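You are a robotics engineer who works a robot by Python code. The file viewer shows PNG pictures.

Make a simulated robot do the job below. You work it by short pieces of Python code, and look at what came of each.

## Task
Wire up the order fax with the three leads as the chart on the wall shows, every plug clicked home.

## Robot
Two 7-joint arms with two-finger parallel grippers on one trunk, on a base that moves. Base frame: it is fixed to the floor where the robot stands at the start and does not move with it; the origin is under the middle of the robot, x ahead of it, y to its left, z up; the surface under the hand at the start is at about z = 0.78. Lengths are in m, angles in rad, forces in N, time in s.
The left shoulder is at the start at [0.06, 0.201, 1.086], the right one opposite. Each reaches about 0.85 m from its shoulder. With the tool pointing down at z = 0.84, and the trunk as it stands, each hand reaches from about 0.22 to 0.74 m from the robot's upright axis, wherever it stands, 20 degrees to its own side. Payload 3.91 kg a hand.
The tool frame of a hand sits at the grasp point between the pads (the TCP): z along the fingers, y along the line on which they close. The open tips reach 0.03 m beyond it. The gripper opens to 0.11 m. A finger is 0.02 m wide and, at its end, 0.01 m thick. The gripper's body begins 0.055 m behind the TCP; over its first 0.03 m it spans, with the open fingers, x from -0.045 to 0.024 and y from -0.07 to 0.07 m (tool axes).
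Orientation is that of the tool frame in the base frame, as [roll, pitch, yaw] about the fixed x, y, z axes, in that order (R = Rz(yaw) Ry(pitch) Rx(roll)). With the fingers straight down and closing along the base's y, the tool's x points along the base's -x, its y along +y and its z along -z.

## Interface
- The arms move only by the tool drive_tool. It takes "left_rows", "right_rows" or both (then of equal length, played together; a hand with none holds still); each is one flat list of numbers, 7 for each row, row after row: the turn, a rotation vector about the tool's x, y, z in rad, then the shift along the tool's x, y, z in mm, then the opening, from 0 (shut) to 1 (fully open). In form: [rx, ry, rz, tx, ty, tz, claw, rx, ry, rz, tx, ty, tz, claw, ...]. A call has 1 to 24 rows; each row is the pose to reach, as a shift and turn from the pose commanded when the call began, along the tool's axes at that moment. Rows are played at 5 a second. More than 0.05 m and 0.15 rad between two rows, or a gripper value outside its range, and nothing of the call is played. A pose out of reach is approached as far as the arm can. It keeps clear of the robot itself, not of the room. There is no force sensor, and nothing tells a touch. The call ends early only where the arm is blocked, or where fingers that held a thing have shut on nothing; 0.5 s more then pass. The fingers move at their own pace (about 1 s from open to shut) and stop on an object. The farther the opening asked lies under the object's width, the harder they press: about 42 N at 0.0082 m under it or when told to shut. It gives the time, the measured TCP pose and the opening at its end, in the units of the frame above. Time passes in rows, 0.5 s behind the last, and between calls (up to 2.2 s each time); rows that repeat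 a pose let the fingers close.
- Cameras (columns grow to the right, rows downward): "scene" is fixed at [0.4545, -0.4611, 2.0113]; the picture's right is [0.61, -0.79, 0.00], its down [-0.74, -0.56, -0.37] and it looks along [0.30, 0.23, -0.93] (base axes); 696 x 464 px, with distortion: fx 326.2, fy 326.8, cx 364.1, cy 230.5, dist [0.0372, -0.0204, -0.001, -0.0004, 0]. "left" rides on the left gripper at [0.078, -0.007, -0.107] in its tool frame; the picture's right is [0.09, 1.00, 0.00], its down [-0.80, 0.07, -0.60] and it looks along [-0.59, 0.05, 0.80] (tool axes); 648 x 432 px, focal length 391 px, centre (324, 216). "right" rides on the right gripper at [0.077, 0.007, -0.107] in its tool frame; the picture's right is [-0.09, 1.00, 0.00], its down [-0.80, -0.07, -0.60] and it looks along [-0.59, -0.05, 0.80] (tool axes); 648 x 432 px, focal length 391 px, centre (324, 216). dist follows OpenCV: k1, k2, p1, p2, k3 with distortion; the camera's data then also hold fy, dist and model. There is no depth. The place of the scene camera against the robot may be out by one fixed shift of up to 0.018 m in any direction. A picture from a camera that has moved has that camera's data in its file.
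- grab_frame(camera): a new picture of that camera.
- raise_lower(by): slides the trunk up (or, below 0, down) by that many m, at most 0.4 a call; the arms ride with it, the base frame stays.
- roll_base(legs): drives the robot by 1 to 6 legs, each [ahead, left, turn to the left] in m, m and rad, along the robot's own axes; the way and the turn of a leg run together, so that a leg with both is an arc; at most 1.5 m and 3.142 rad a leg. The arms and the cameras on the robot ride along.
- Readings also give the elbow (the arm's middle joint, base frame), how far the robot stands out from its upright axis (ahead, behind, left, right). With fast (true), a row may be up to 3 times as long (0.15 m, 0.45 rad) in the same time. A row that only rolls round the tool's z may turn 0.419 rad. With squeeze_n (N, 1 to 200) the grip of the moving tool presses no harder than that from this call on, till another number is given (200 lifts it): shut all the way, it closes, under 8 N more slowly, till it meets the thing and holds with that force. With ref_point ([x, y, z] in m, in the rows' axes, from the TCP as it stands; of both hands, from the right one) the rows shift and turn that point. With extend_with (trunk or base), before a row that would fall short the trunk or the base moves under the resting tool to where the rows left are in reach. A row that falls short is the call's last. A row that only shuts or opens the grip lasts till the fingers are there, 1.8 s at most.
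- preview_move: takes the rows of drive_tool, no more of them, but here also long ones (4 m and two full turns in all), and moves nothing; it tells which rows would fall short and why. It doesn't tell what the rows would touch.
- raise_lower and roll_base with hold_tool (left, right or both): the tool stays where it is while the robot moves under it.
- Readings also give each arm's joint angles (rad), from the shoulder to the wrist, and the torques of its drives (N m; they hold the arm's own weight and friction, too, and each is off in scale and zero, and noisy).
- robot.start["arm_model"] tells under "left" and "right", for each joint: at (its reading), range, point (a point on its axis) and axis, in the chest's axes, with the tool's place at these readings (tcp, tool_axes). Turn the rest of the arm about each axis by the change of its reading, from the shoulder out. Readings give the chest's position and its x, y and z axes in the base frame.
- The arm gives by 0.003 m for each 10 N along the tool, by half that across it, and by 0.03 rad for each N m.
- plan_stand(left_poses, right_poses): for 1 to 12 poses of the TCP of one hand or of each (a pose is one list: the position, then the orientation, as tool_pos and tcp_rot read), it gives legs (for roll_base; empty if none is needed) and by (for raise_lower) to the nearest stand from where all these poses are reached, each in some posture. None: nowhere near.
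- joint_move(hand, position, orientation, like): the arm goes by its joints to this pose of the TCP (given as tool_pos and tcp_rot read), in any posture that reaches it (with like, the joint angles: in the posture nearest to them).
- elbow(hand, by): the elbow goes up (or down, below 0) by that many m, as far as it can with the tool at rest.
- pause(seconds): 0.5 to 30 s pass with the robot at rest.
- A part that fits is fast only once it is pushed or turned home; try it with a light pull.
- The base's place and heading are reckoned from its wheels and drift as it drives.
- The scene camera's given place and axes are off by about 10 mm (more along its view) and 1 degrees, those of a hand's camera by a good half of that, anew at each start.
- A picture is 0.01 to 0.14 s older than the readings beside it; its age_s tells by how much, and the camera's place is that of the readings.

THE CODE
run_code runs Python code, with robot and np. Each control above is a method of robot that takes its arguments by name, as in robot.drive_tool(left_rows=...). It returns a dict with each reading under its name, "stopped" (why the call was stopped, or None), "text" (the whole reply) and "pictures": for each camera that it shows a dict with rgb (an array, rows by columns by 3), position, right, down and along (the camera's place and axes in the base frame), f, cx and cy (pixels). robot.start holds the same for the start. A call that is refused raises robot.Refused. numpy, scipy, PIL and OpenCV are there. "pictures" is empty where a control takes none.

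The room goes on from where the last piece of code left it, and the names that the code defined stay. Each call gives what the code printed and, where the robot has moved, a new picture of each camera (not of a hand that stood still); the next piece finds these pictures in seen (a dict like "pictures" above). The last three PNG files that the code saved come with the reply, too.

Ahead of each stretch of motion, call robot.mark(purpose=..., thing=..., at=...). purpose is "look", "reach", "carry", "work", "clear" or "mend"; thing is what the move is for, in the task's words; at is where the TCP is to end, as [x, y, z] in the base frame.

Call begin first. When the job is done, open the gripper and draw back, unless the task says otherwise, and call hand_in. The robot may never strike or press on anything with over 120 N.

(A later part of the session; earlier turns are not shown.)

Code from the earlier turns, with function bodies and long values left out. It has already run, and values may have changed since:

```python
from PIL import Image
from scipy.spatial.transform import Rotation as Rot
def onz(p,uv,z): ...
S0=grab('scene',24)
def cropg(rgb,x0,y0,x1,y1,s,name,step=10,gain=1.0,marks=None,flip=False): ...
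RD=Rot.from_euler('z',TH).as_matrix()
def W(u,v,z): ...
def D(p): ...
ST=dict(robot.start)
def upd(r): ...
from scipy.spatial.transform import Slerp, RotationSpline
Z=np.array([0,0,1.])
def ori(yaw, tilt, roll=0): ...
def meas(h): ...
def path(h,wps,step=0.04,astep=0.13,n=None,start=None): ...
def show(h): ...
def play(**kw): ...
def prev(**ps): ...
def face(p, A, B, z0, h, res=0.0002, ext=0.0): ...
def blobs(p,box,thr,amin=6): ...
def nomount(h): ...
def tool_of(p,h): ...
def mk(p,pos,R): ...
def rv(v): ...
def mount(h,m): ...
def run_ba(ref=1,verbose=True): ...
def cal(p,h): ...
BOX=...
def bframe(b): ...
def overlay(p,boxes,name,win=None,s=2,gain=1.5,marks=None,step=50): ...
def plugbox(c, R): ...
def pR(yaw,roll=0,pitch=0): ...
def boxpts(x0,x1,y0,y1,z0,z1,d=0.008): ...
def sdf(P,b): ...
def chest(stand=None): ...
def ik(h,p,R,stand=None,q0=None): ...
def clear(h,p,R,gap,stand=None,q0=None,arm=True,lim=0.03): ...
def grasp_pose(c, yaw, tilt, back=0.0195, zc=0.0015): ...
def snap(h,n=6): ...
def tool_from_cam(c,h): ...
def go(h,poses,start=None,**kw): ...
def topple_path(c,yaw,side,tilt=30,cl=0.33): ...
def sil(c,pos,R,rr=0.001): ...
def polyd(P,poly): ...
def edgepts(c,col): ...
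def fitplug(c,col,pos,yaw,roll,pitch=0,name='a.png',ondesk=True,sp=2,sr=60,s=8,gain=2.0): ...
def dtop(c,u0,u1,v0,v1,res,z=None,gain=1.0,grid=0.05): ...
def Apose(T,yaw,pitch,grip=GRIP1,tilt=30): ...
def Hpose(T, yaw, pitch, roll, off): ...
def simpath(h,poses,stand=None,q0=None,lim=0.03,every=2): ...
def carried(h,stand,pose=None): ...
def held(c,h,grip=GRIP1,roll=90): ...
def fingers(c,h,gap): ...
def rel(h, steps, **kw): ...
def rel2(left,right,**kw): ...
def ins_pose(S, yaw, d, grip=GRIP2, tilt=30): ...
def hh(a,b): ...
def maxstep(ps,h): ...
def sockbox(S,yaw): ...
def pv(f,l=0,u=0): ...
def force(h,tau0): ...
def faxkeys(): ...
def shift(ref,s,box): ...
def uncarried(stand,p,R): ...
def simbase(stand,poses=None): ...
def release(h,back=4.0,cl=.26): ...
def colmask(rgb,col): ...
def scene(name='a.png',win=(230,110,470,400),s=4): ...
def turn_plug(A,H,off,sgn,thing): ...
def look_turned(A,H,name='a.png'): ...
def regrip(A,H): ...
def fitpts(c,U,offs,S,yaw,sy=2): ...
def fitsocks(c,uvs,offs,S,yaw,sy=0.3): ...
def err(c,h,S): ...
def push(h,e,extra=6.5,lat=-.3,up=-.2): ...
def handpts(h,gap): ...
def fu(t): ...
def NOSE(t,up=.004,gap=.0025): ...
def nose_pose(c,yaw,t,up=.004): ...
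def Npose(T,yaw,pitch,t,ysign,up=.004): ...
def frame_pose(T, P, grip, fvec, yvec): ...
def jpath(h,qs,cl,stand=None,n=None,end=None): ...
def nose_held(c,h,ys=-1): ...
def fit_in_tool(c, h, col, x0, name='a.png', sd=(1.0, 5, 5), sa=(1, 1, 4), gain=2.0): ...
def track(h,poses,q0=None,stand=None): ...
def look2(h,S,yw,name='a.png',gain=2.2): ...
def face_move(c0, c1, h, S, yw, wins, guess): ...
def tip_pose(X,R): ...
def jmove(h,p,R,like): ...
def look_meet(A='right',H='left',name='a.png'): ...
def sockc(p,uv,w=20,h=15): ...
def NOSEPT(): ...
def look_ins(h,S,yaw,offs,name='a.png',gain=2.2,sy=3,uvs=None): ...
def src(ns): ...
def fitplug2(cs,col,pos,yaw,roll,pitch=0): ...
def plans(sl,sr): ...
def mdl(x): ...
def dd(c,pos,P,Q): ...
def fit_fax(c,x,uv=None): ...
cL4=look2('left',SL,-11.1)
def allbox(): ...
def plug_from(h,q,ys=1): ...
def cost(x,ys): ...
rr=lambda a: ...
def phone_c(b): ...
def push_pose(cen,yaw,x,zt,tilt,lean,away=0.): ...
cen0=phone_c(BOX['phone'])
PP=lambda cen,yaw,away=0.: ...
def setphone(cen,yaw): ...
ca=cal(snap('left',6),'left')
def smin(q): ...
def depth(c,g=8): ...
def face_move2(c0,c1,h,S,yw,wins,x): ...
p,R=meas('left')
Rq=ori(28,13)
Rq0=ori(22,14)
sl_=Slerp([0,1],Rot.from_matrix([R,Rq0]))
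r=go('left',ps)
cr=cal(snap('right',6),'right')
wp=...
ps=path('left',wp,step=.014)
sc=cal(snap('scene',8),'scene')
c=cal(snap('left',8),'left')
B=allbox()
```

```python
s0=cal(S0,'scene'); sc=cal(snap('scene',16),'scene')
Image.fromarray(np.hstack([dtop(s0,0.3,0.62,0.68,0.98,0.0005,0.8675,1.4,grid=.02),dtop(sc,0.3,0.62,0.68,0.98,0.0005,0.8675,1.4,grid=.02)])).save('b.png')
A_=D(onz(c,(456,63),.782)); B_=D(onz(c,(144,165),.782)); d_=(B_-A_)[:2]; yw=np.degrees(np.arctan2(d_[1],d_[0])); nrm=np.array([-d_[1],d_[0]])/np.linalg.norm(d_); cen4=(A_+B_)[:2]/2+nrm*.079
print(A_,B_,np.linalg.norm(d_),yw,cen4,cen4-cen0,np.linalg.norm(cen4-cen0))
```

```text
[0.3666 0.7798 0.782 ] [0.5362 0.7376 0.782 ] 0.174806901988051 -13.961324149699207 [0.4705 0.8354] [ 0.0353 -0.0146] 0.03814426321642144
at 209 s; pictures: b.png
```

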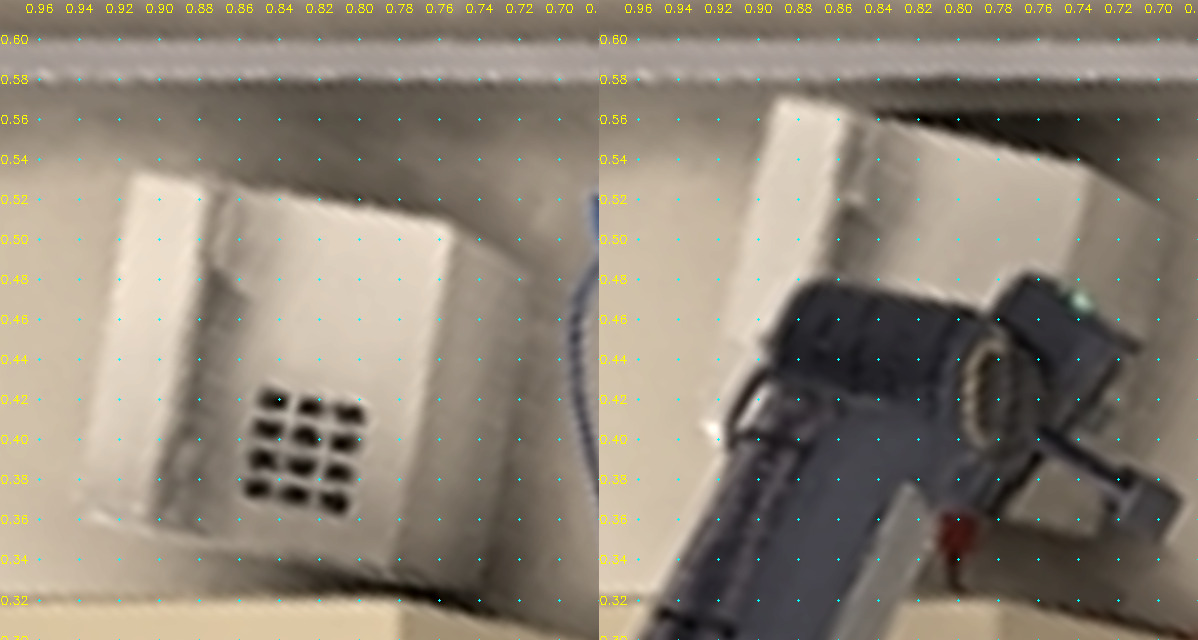

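```python
setphone(cen4,-14); p,R=meas('left')
wp=[(p-RD[:,1]*.025+Z*.03,R,0),(W(.36,.65,1.0),ori(32,16),.4),(W(.19,.60,1.11),ori(5,20),1.0)]
ps=path('left',wp); simpath('left',ps,every=1,lim=.03); rr_=(*meas('right'),.6); print(min(hh(a,rr_) for a in ps))
robot.mark(purpose='clear',thing='phone',at=ps[-1][0].tolist())
go('left',ps)
sc=cal(snap('scene',24),'scene')
Image.fromarray(dtop(sc,0.0,0.65,0.15,1.05,0.0007,0.82,1.5)).save('a.png')
Image.fromarray(dtop(s0,0.0,0.65,0.15,1.05,0.0007,0.82,1.5)).save('b.png')
c=cal(snap('left',8),'left'); cropg(c['rgb'],0,0,648,300,2,'c.png',gain=1.9,step=100);
```

```text
0 [0.417 0.729 0.884] {'finger-phone': 0.0177} [-0.02  1.1  -0.06  0.97 -0.57  0.97  1.09] 0.0
1 [0.41  0.713 0.907] {} [-0.06  1.05 -0.05  1.03 -0.58  0.98  1.09] 0.0
2 [0.398 0.697 0.93 ] {'body-exch': 0.0259} [-0.1   0.97 -0.04  1.13 -0.6   0.96  1.07] 0.0
3 [0.384 0.68  0.956] {'body-exch': 0.0185} [-0.14  0.9  -0.03  1.21 -0.62  0.96  1.05] 0.0
4 [0.369 0.662 0.983] {} [-0.18  0.82 -0.01  1.29 -0.63  0.97  1.03] 0.0
5 [0.348 0.647 1.007] {} [-0.21  0.73  0.01  1.39 -0.65  0.96  1.  ] 0.0
6 [0.318 0.638 1.027] {'finger-exch': 0.0288} [-0.23  0.63  0.03  1.51 -0.67  0.94  0.97] 0.0
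7 [0.289 0.629 1.046] {} [-0.25  0.53  0.06  1.62 -0.67  0.93  0.94] 0.0
8 [0.262 0.621 1.064] {} [-0.27  0.43  0.09  1.71 -0.67  0.93  0.9 ] 0.0
9 [0.236 0.614 1.08 ] {} [-0.28  0.35  0.11  1.78 -0.66  0.94  0.86] 0.0
10 [0.213 0.607 1.095] {} [-0.3   0.27  0.14  1.84 -0.64  0.96  0.82] 0.0
11 [0.19 0.6  1.11] {} [-0.32  0.2   0.17  1.89 -0.62  0.98  0.78] 0.0
0.22934025293220092
left desk [0.1912 0.5974 1.1095] yaw 5.0 z [ 0.3415  0.0305 -0.9394] gap 0.1094 q [-0.318, 0.206, 0.169, 1.887, -0.62, 0.979, 0.778] tau [-2.4, -6.54, 2.53, -6.52, -0.16, -0.23, 0.0] t 211.4
at 211 s; pictures: scene, left, a.png, b.png, c.png
```

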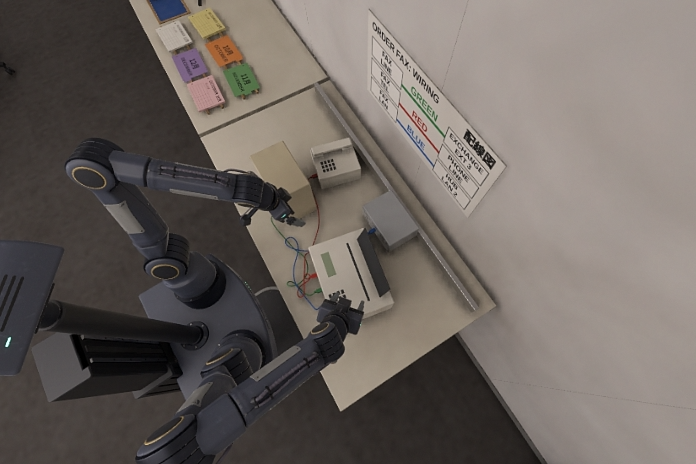

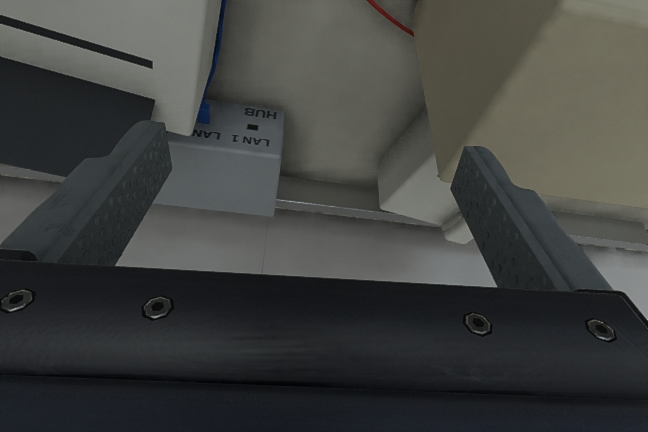

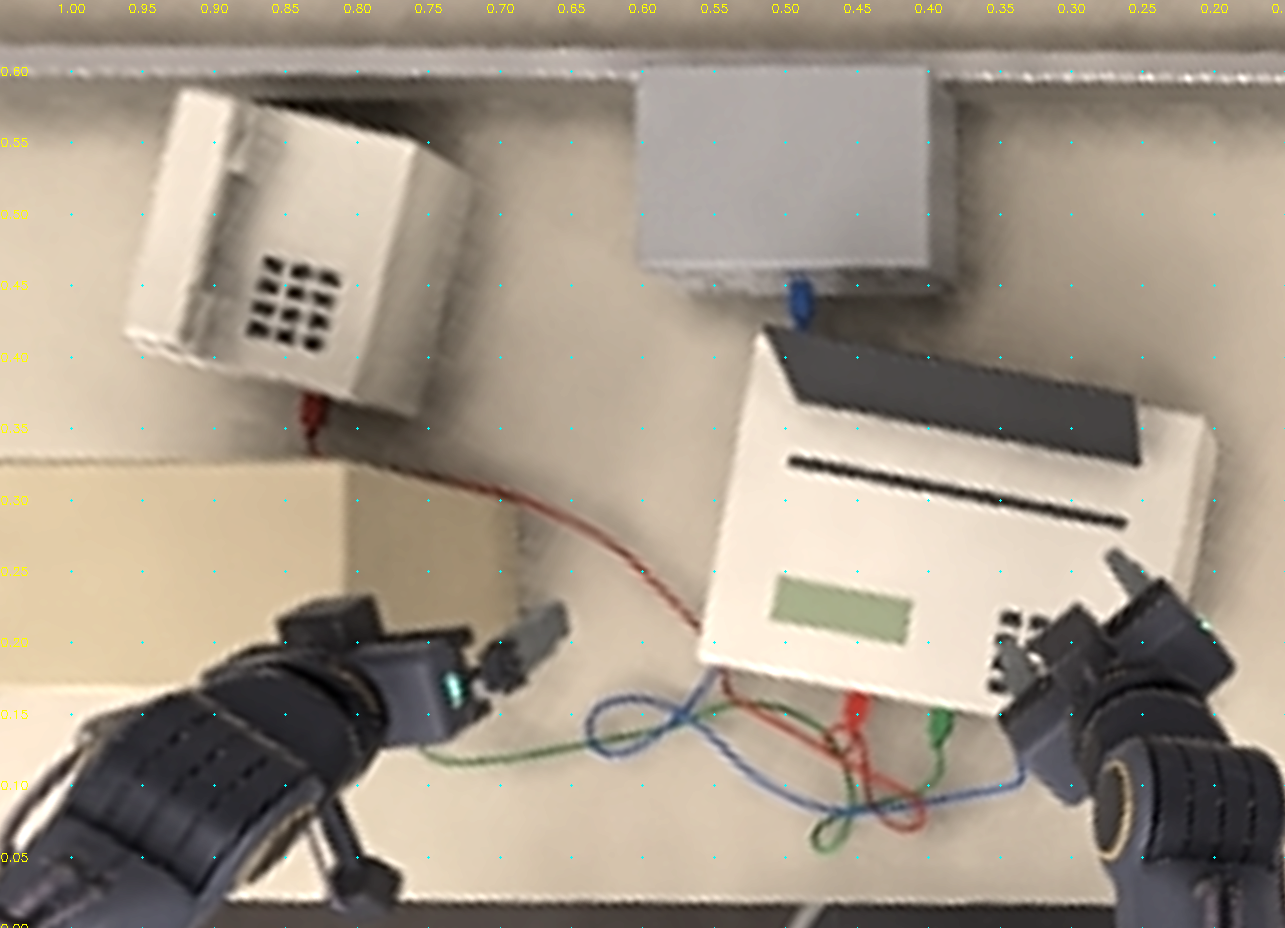

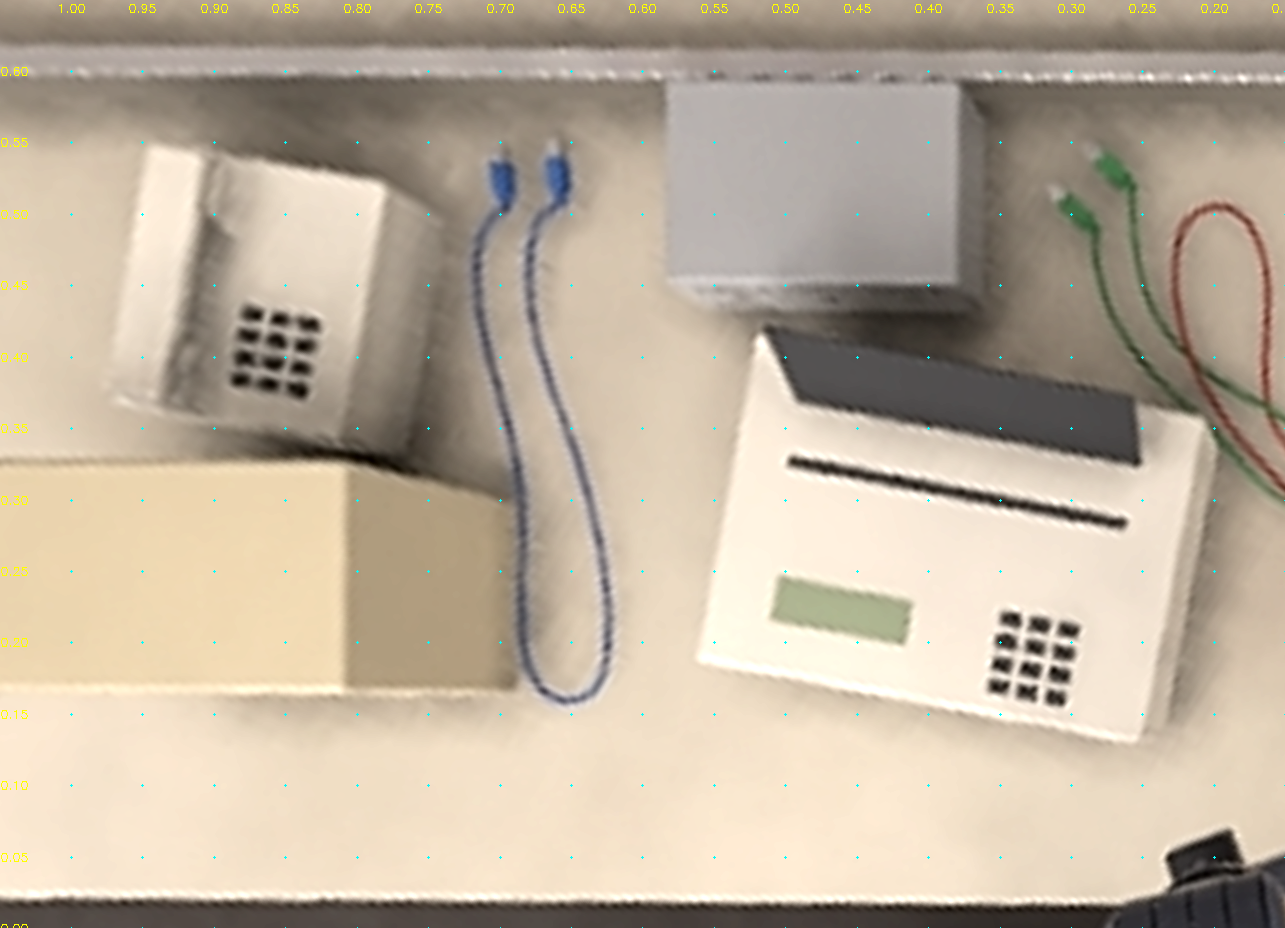

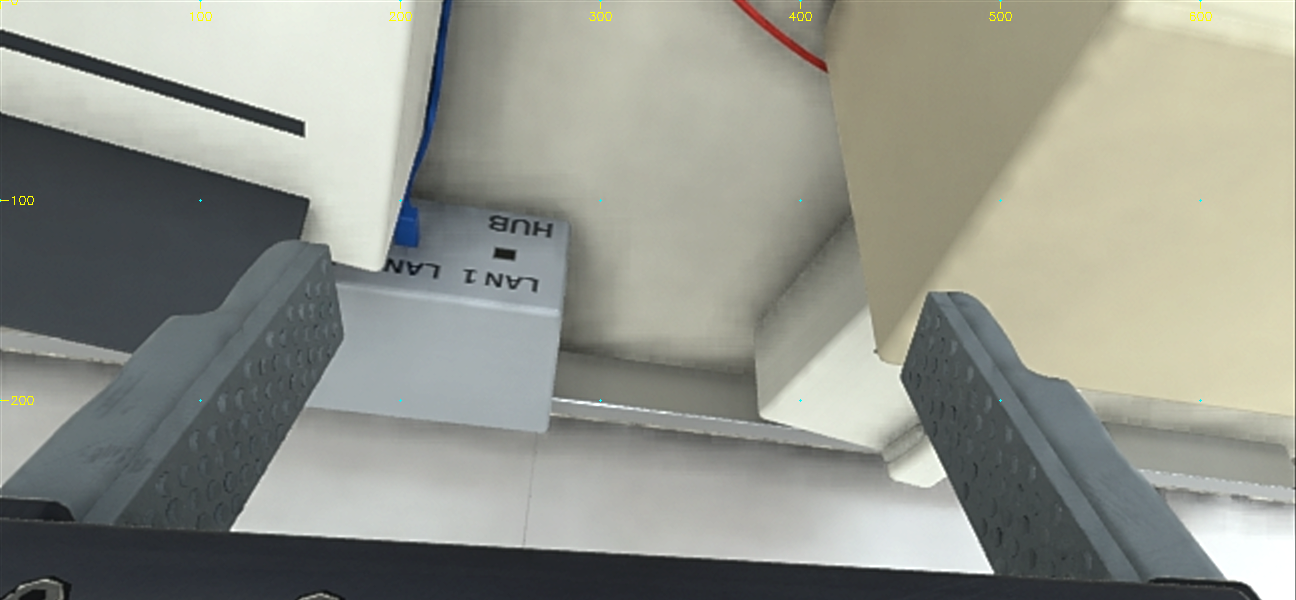

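```python
robot.mark(purpose='clear',thing='order fax',at=carried('left',(-.45,.44,.06))[0].tolist())
r=upd(robot.roll_base(legs=[[-.22,0,0]])); print(r['stopped'],D(chest()[0]),ST['left_finger_gap'],ST['right_finger_gap'])
sc=cal(snap('scene',24),'scene')
Image.fromarray(dtop(sc,0.0,0.65,0.15,1.05,0.0007,0.82,1.5)).save('a.png')
cl_=cal(snap('left',8),'left'); cr=cal(snap('right',8),'right')
Image.fromarray(np.vstack([cropg(cl_['rgb'],0,0,648,240,2,None,gain=1.9,step=100),cropg(cr['rgb'],0,0,648,240,2,None,gain=1.5,step=100)])).save('b.png')
Image.fromarray(np.hstack([sc['rgb'],s0['rgb']])).save('c.png')
```

```text
None [-0.4573  0.4396  1.0833] 0.1094 0.0662
at 213 s; pictures: scene, right, left, a.png, b.png, c.png
```

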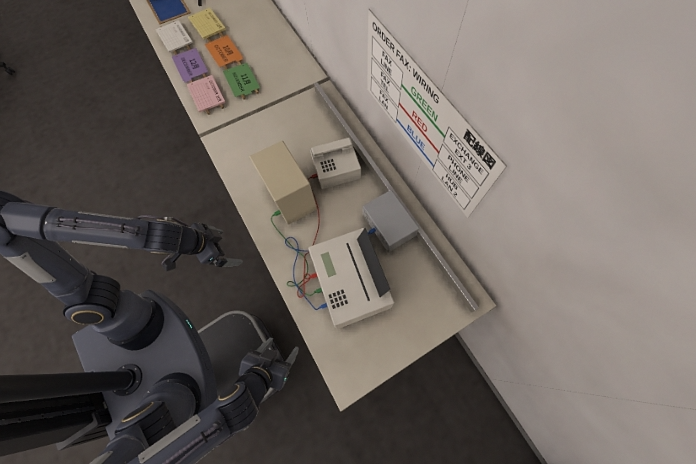

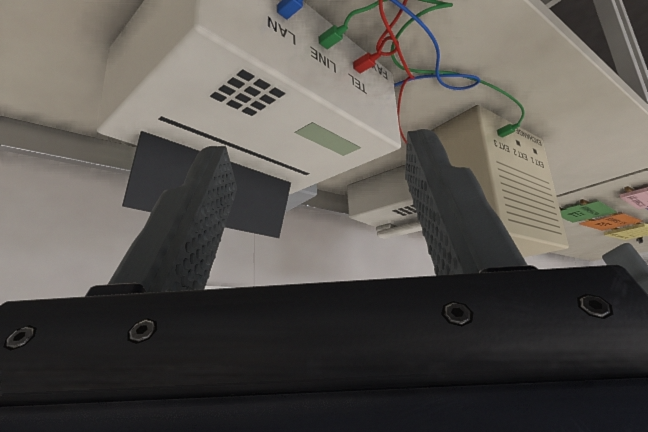

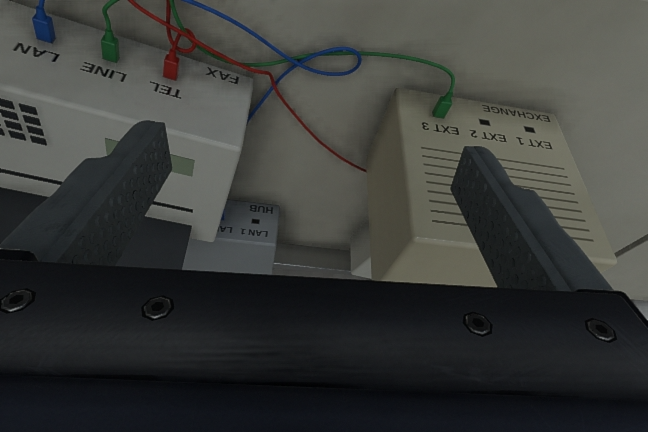

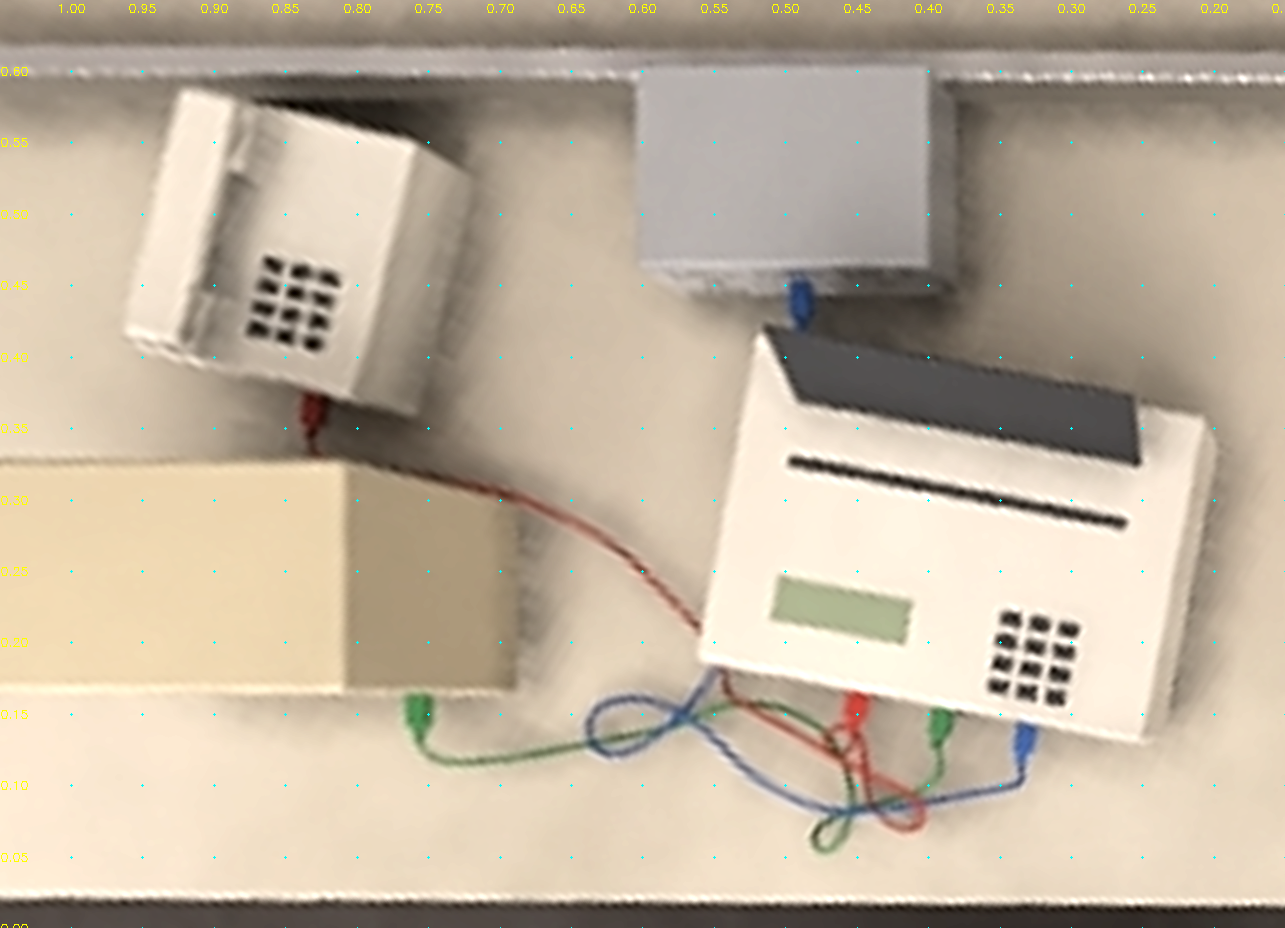

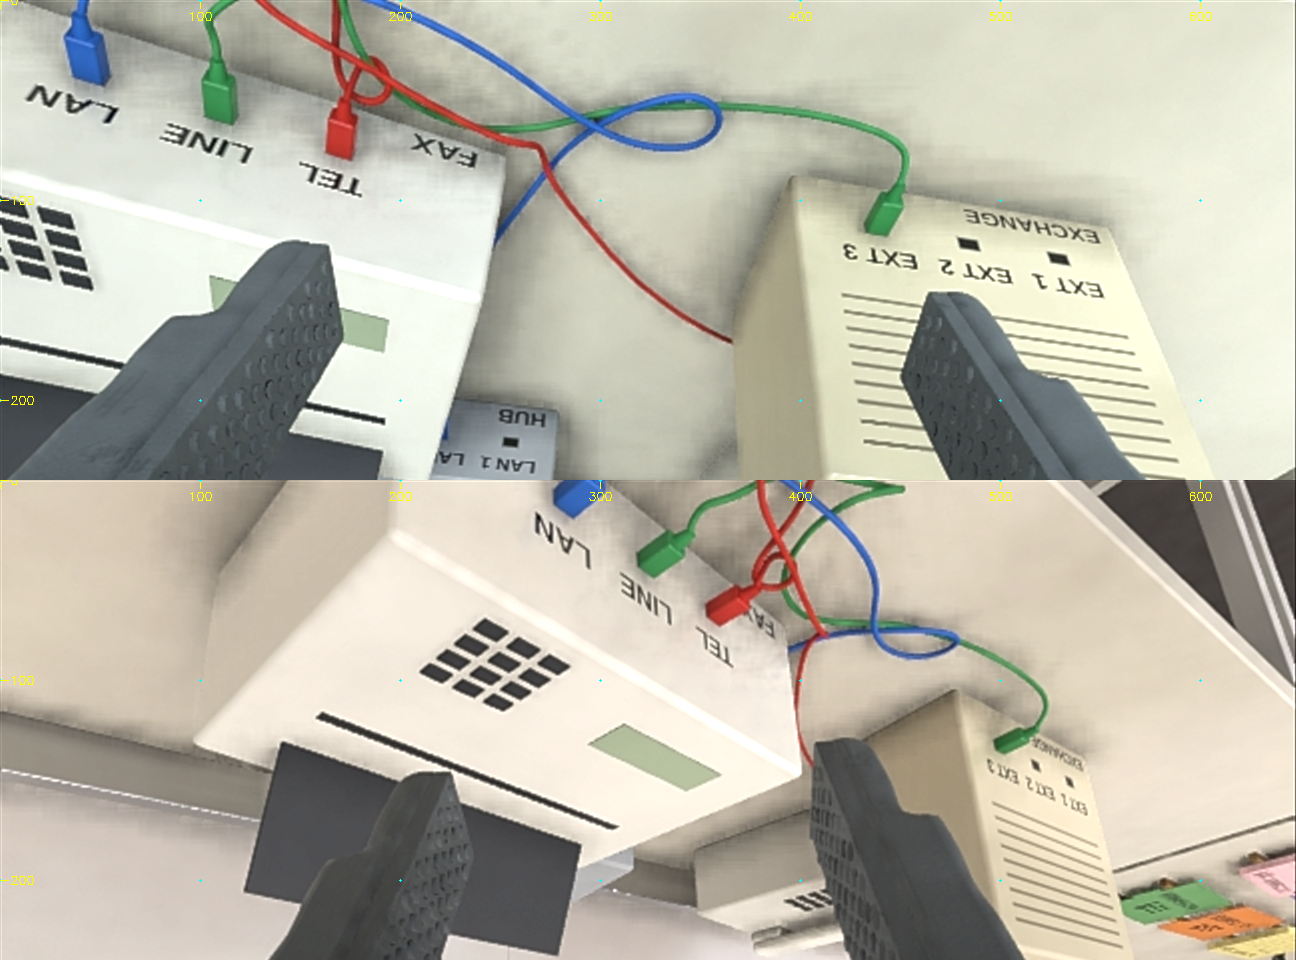

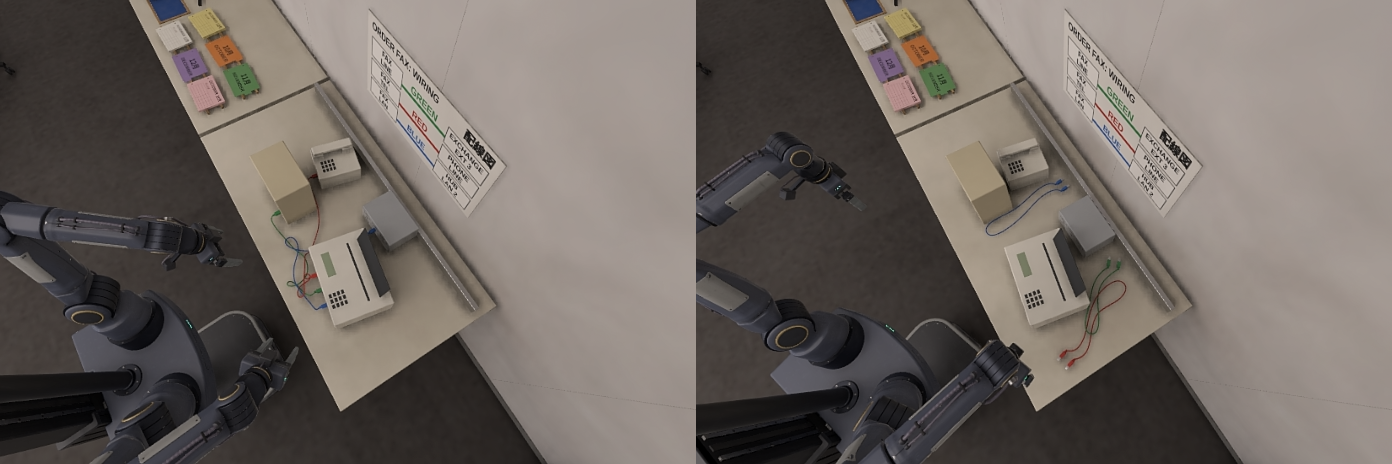

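Request:
hand_in()

```text
Handed in.
```

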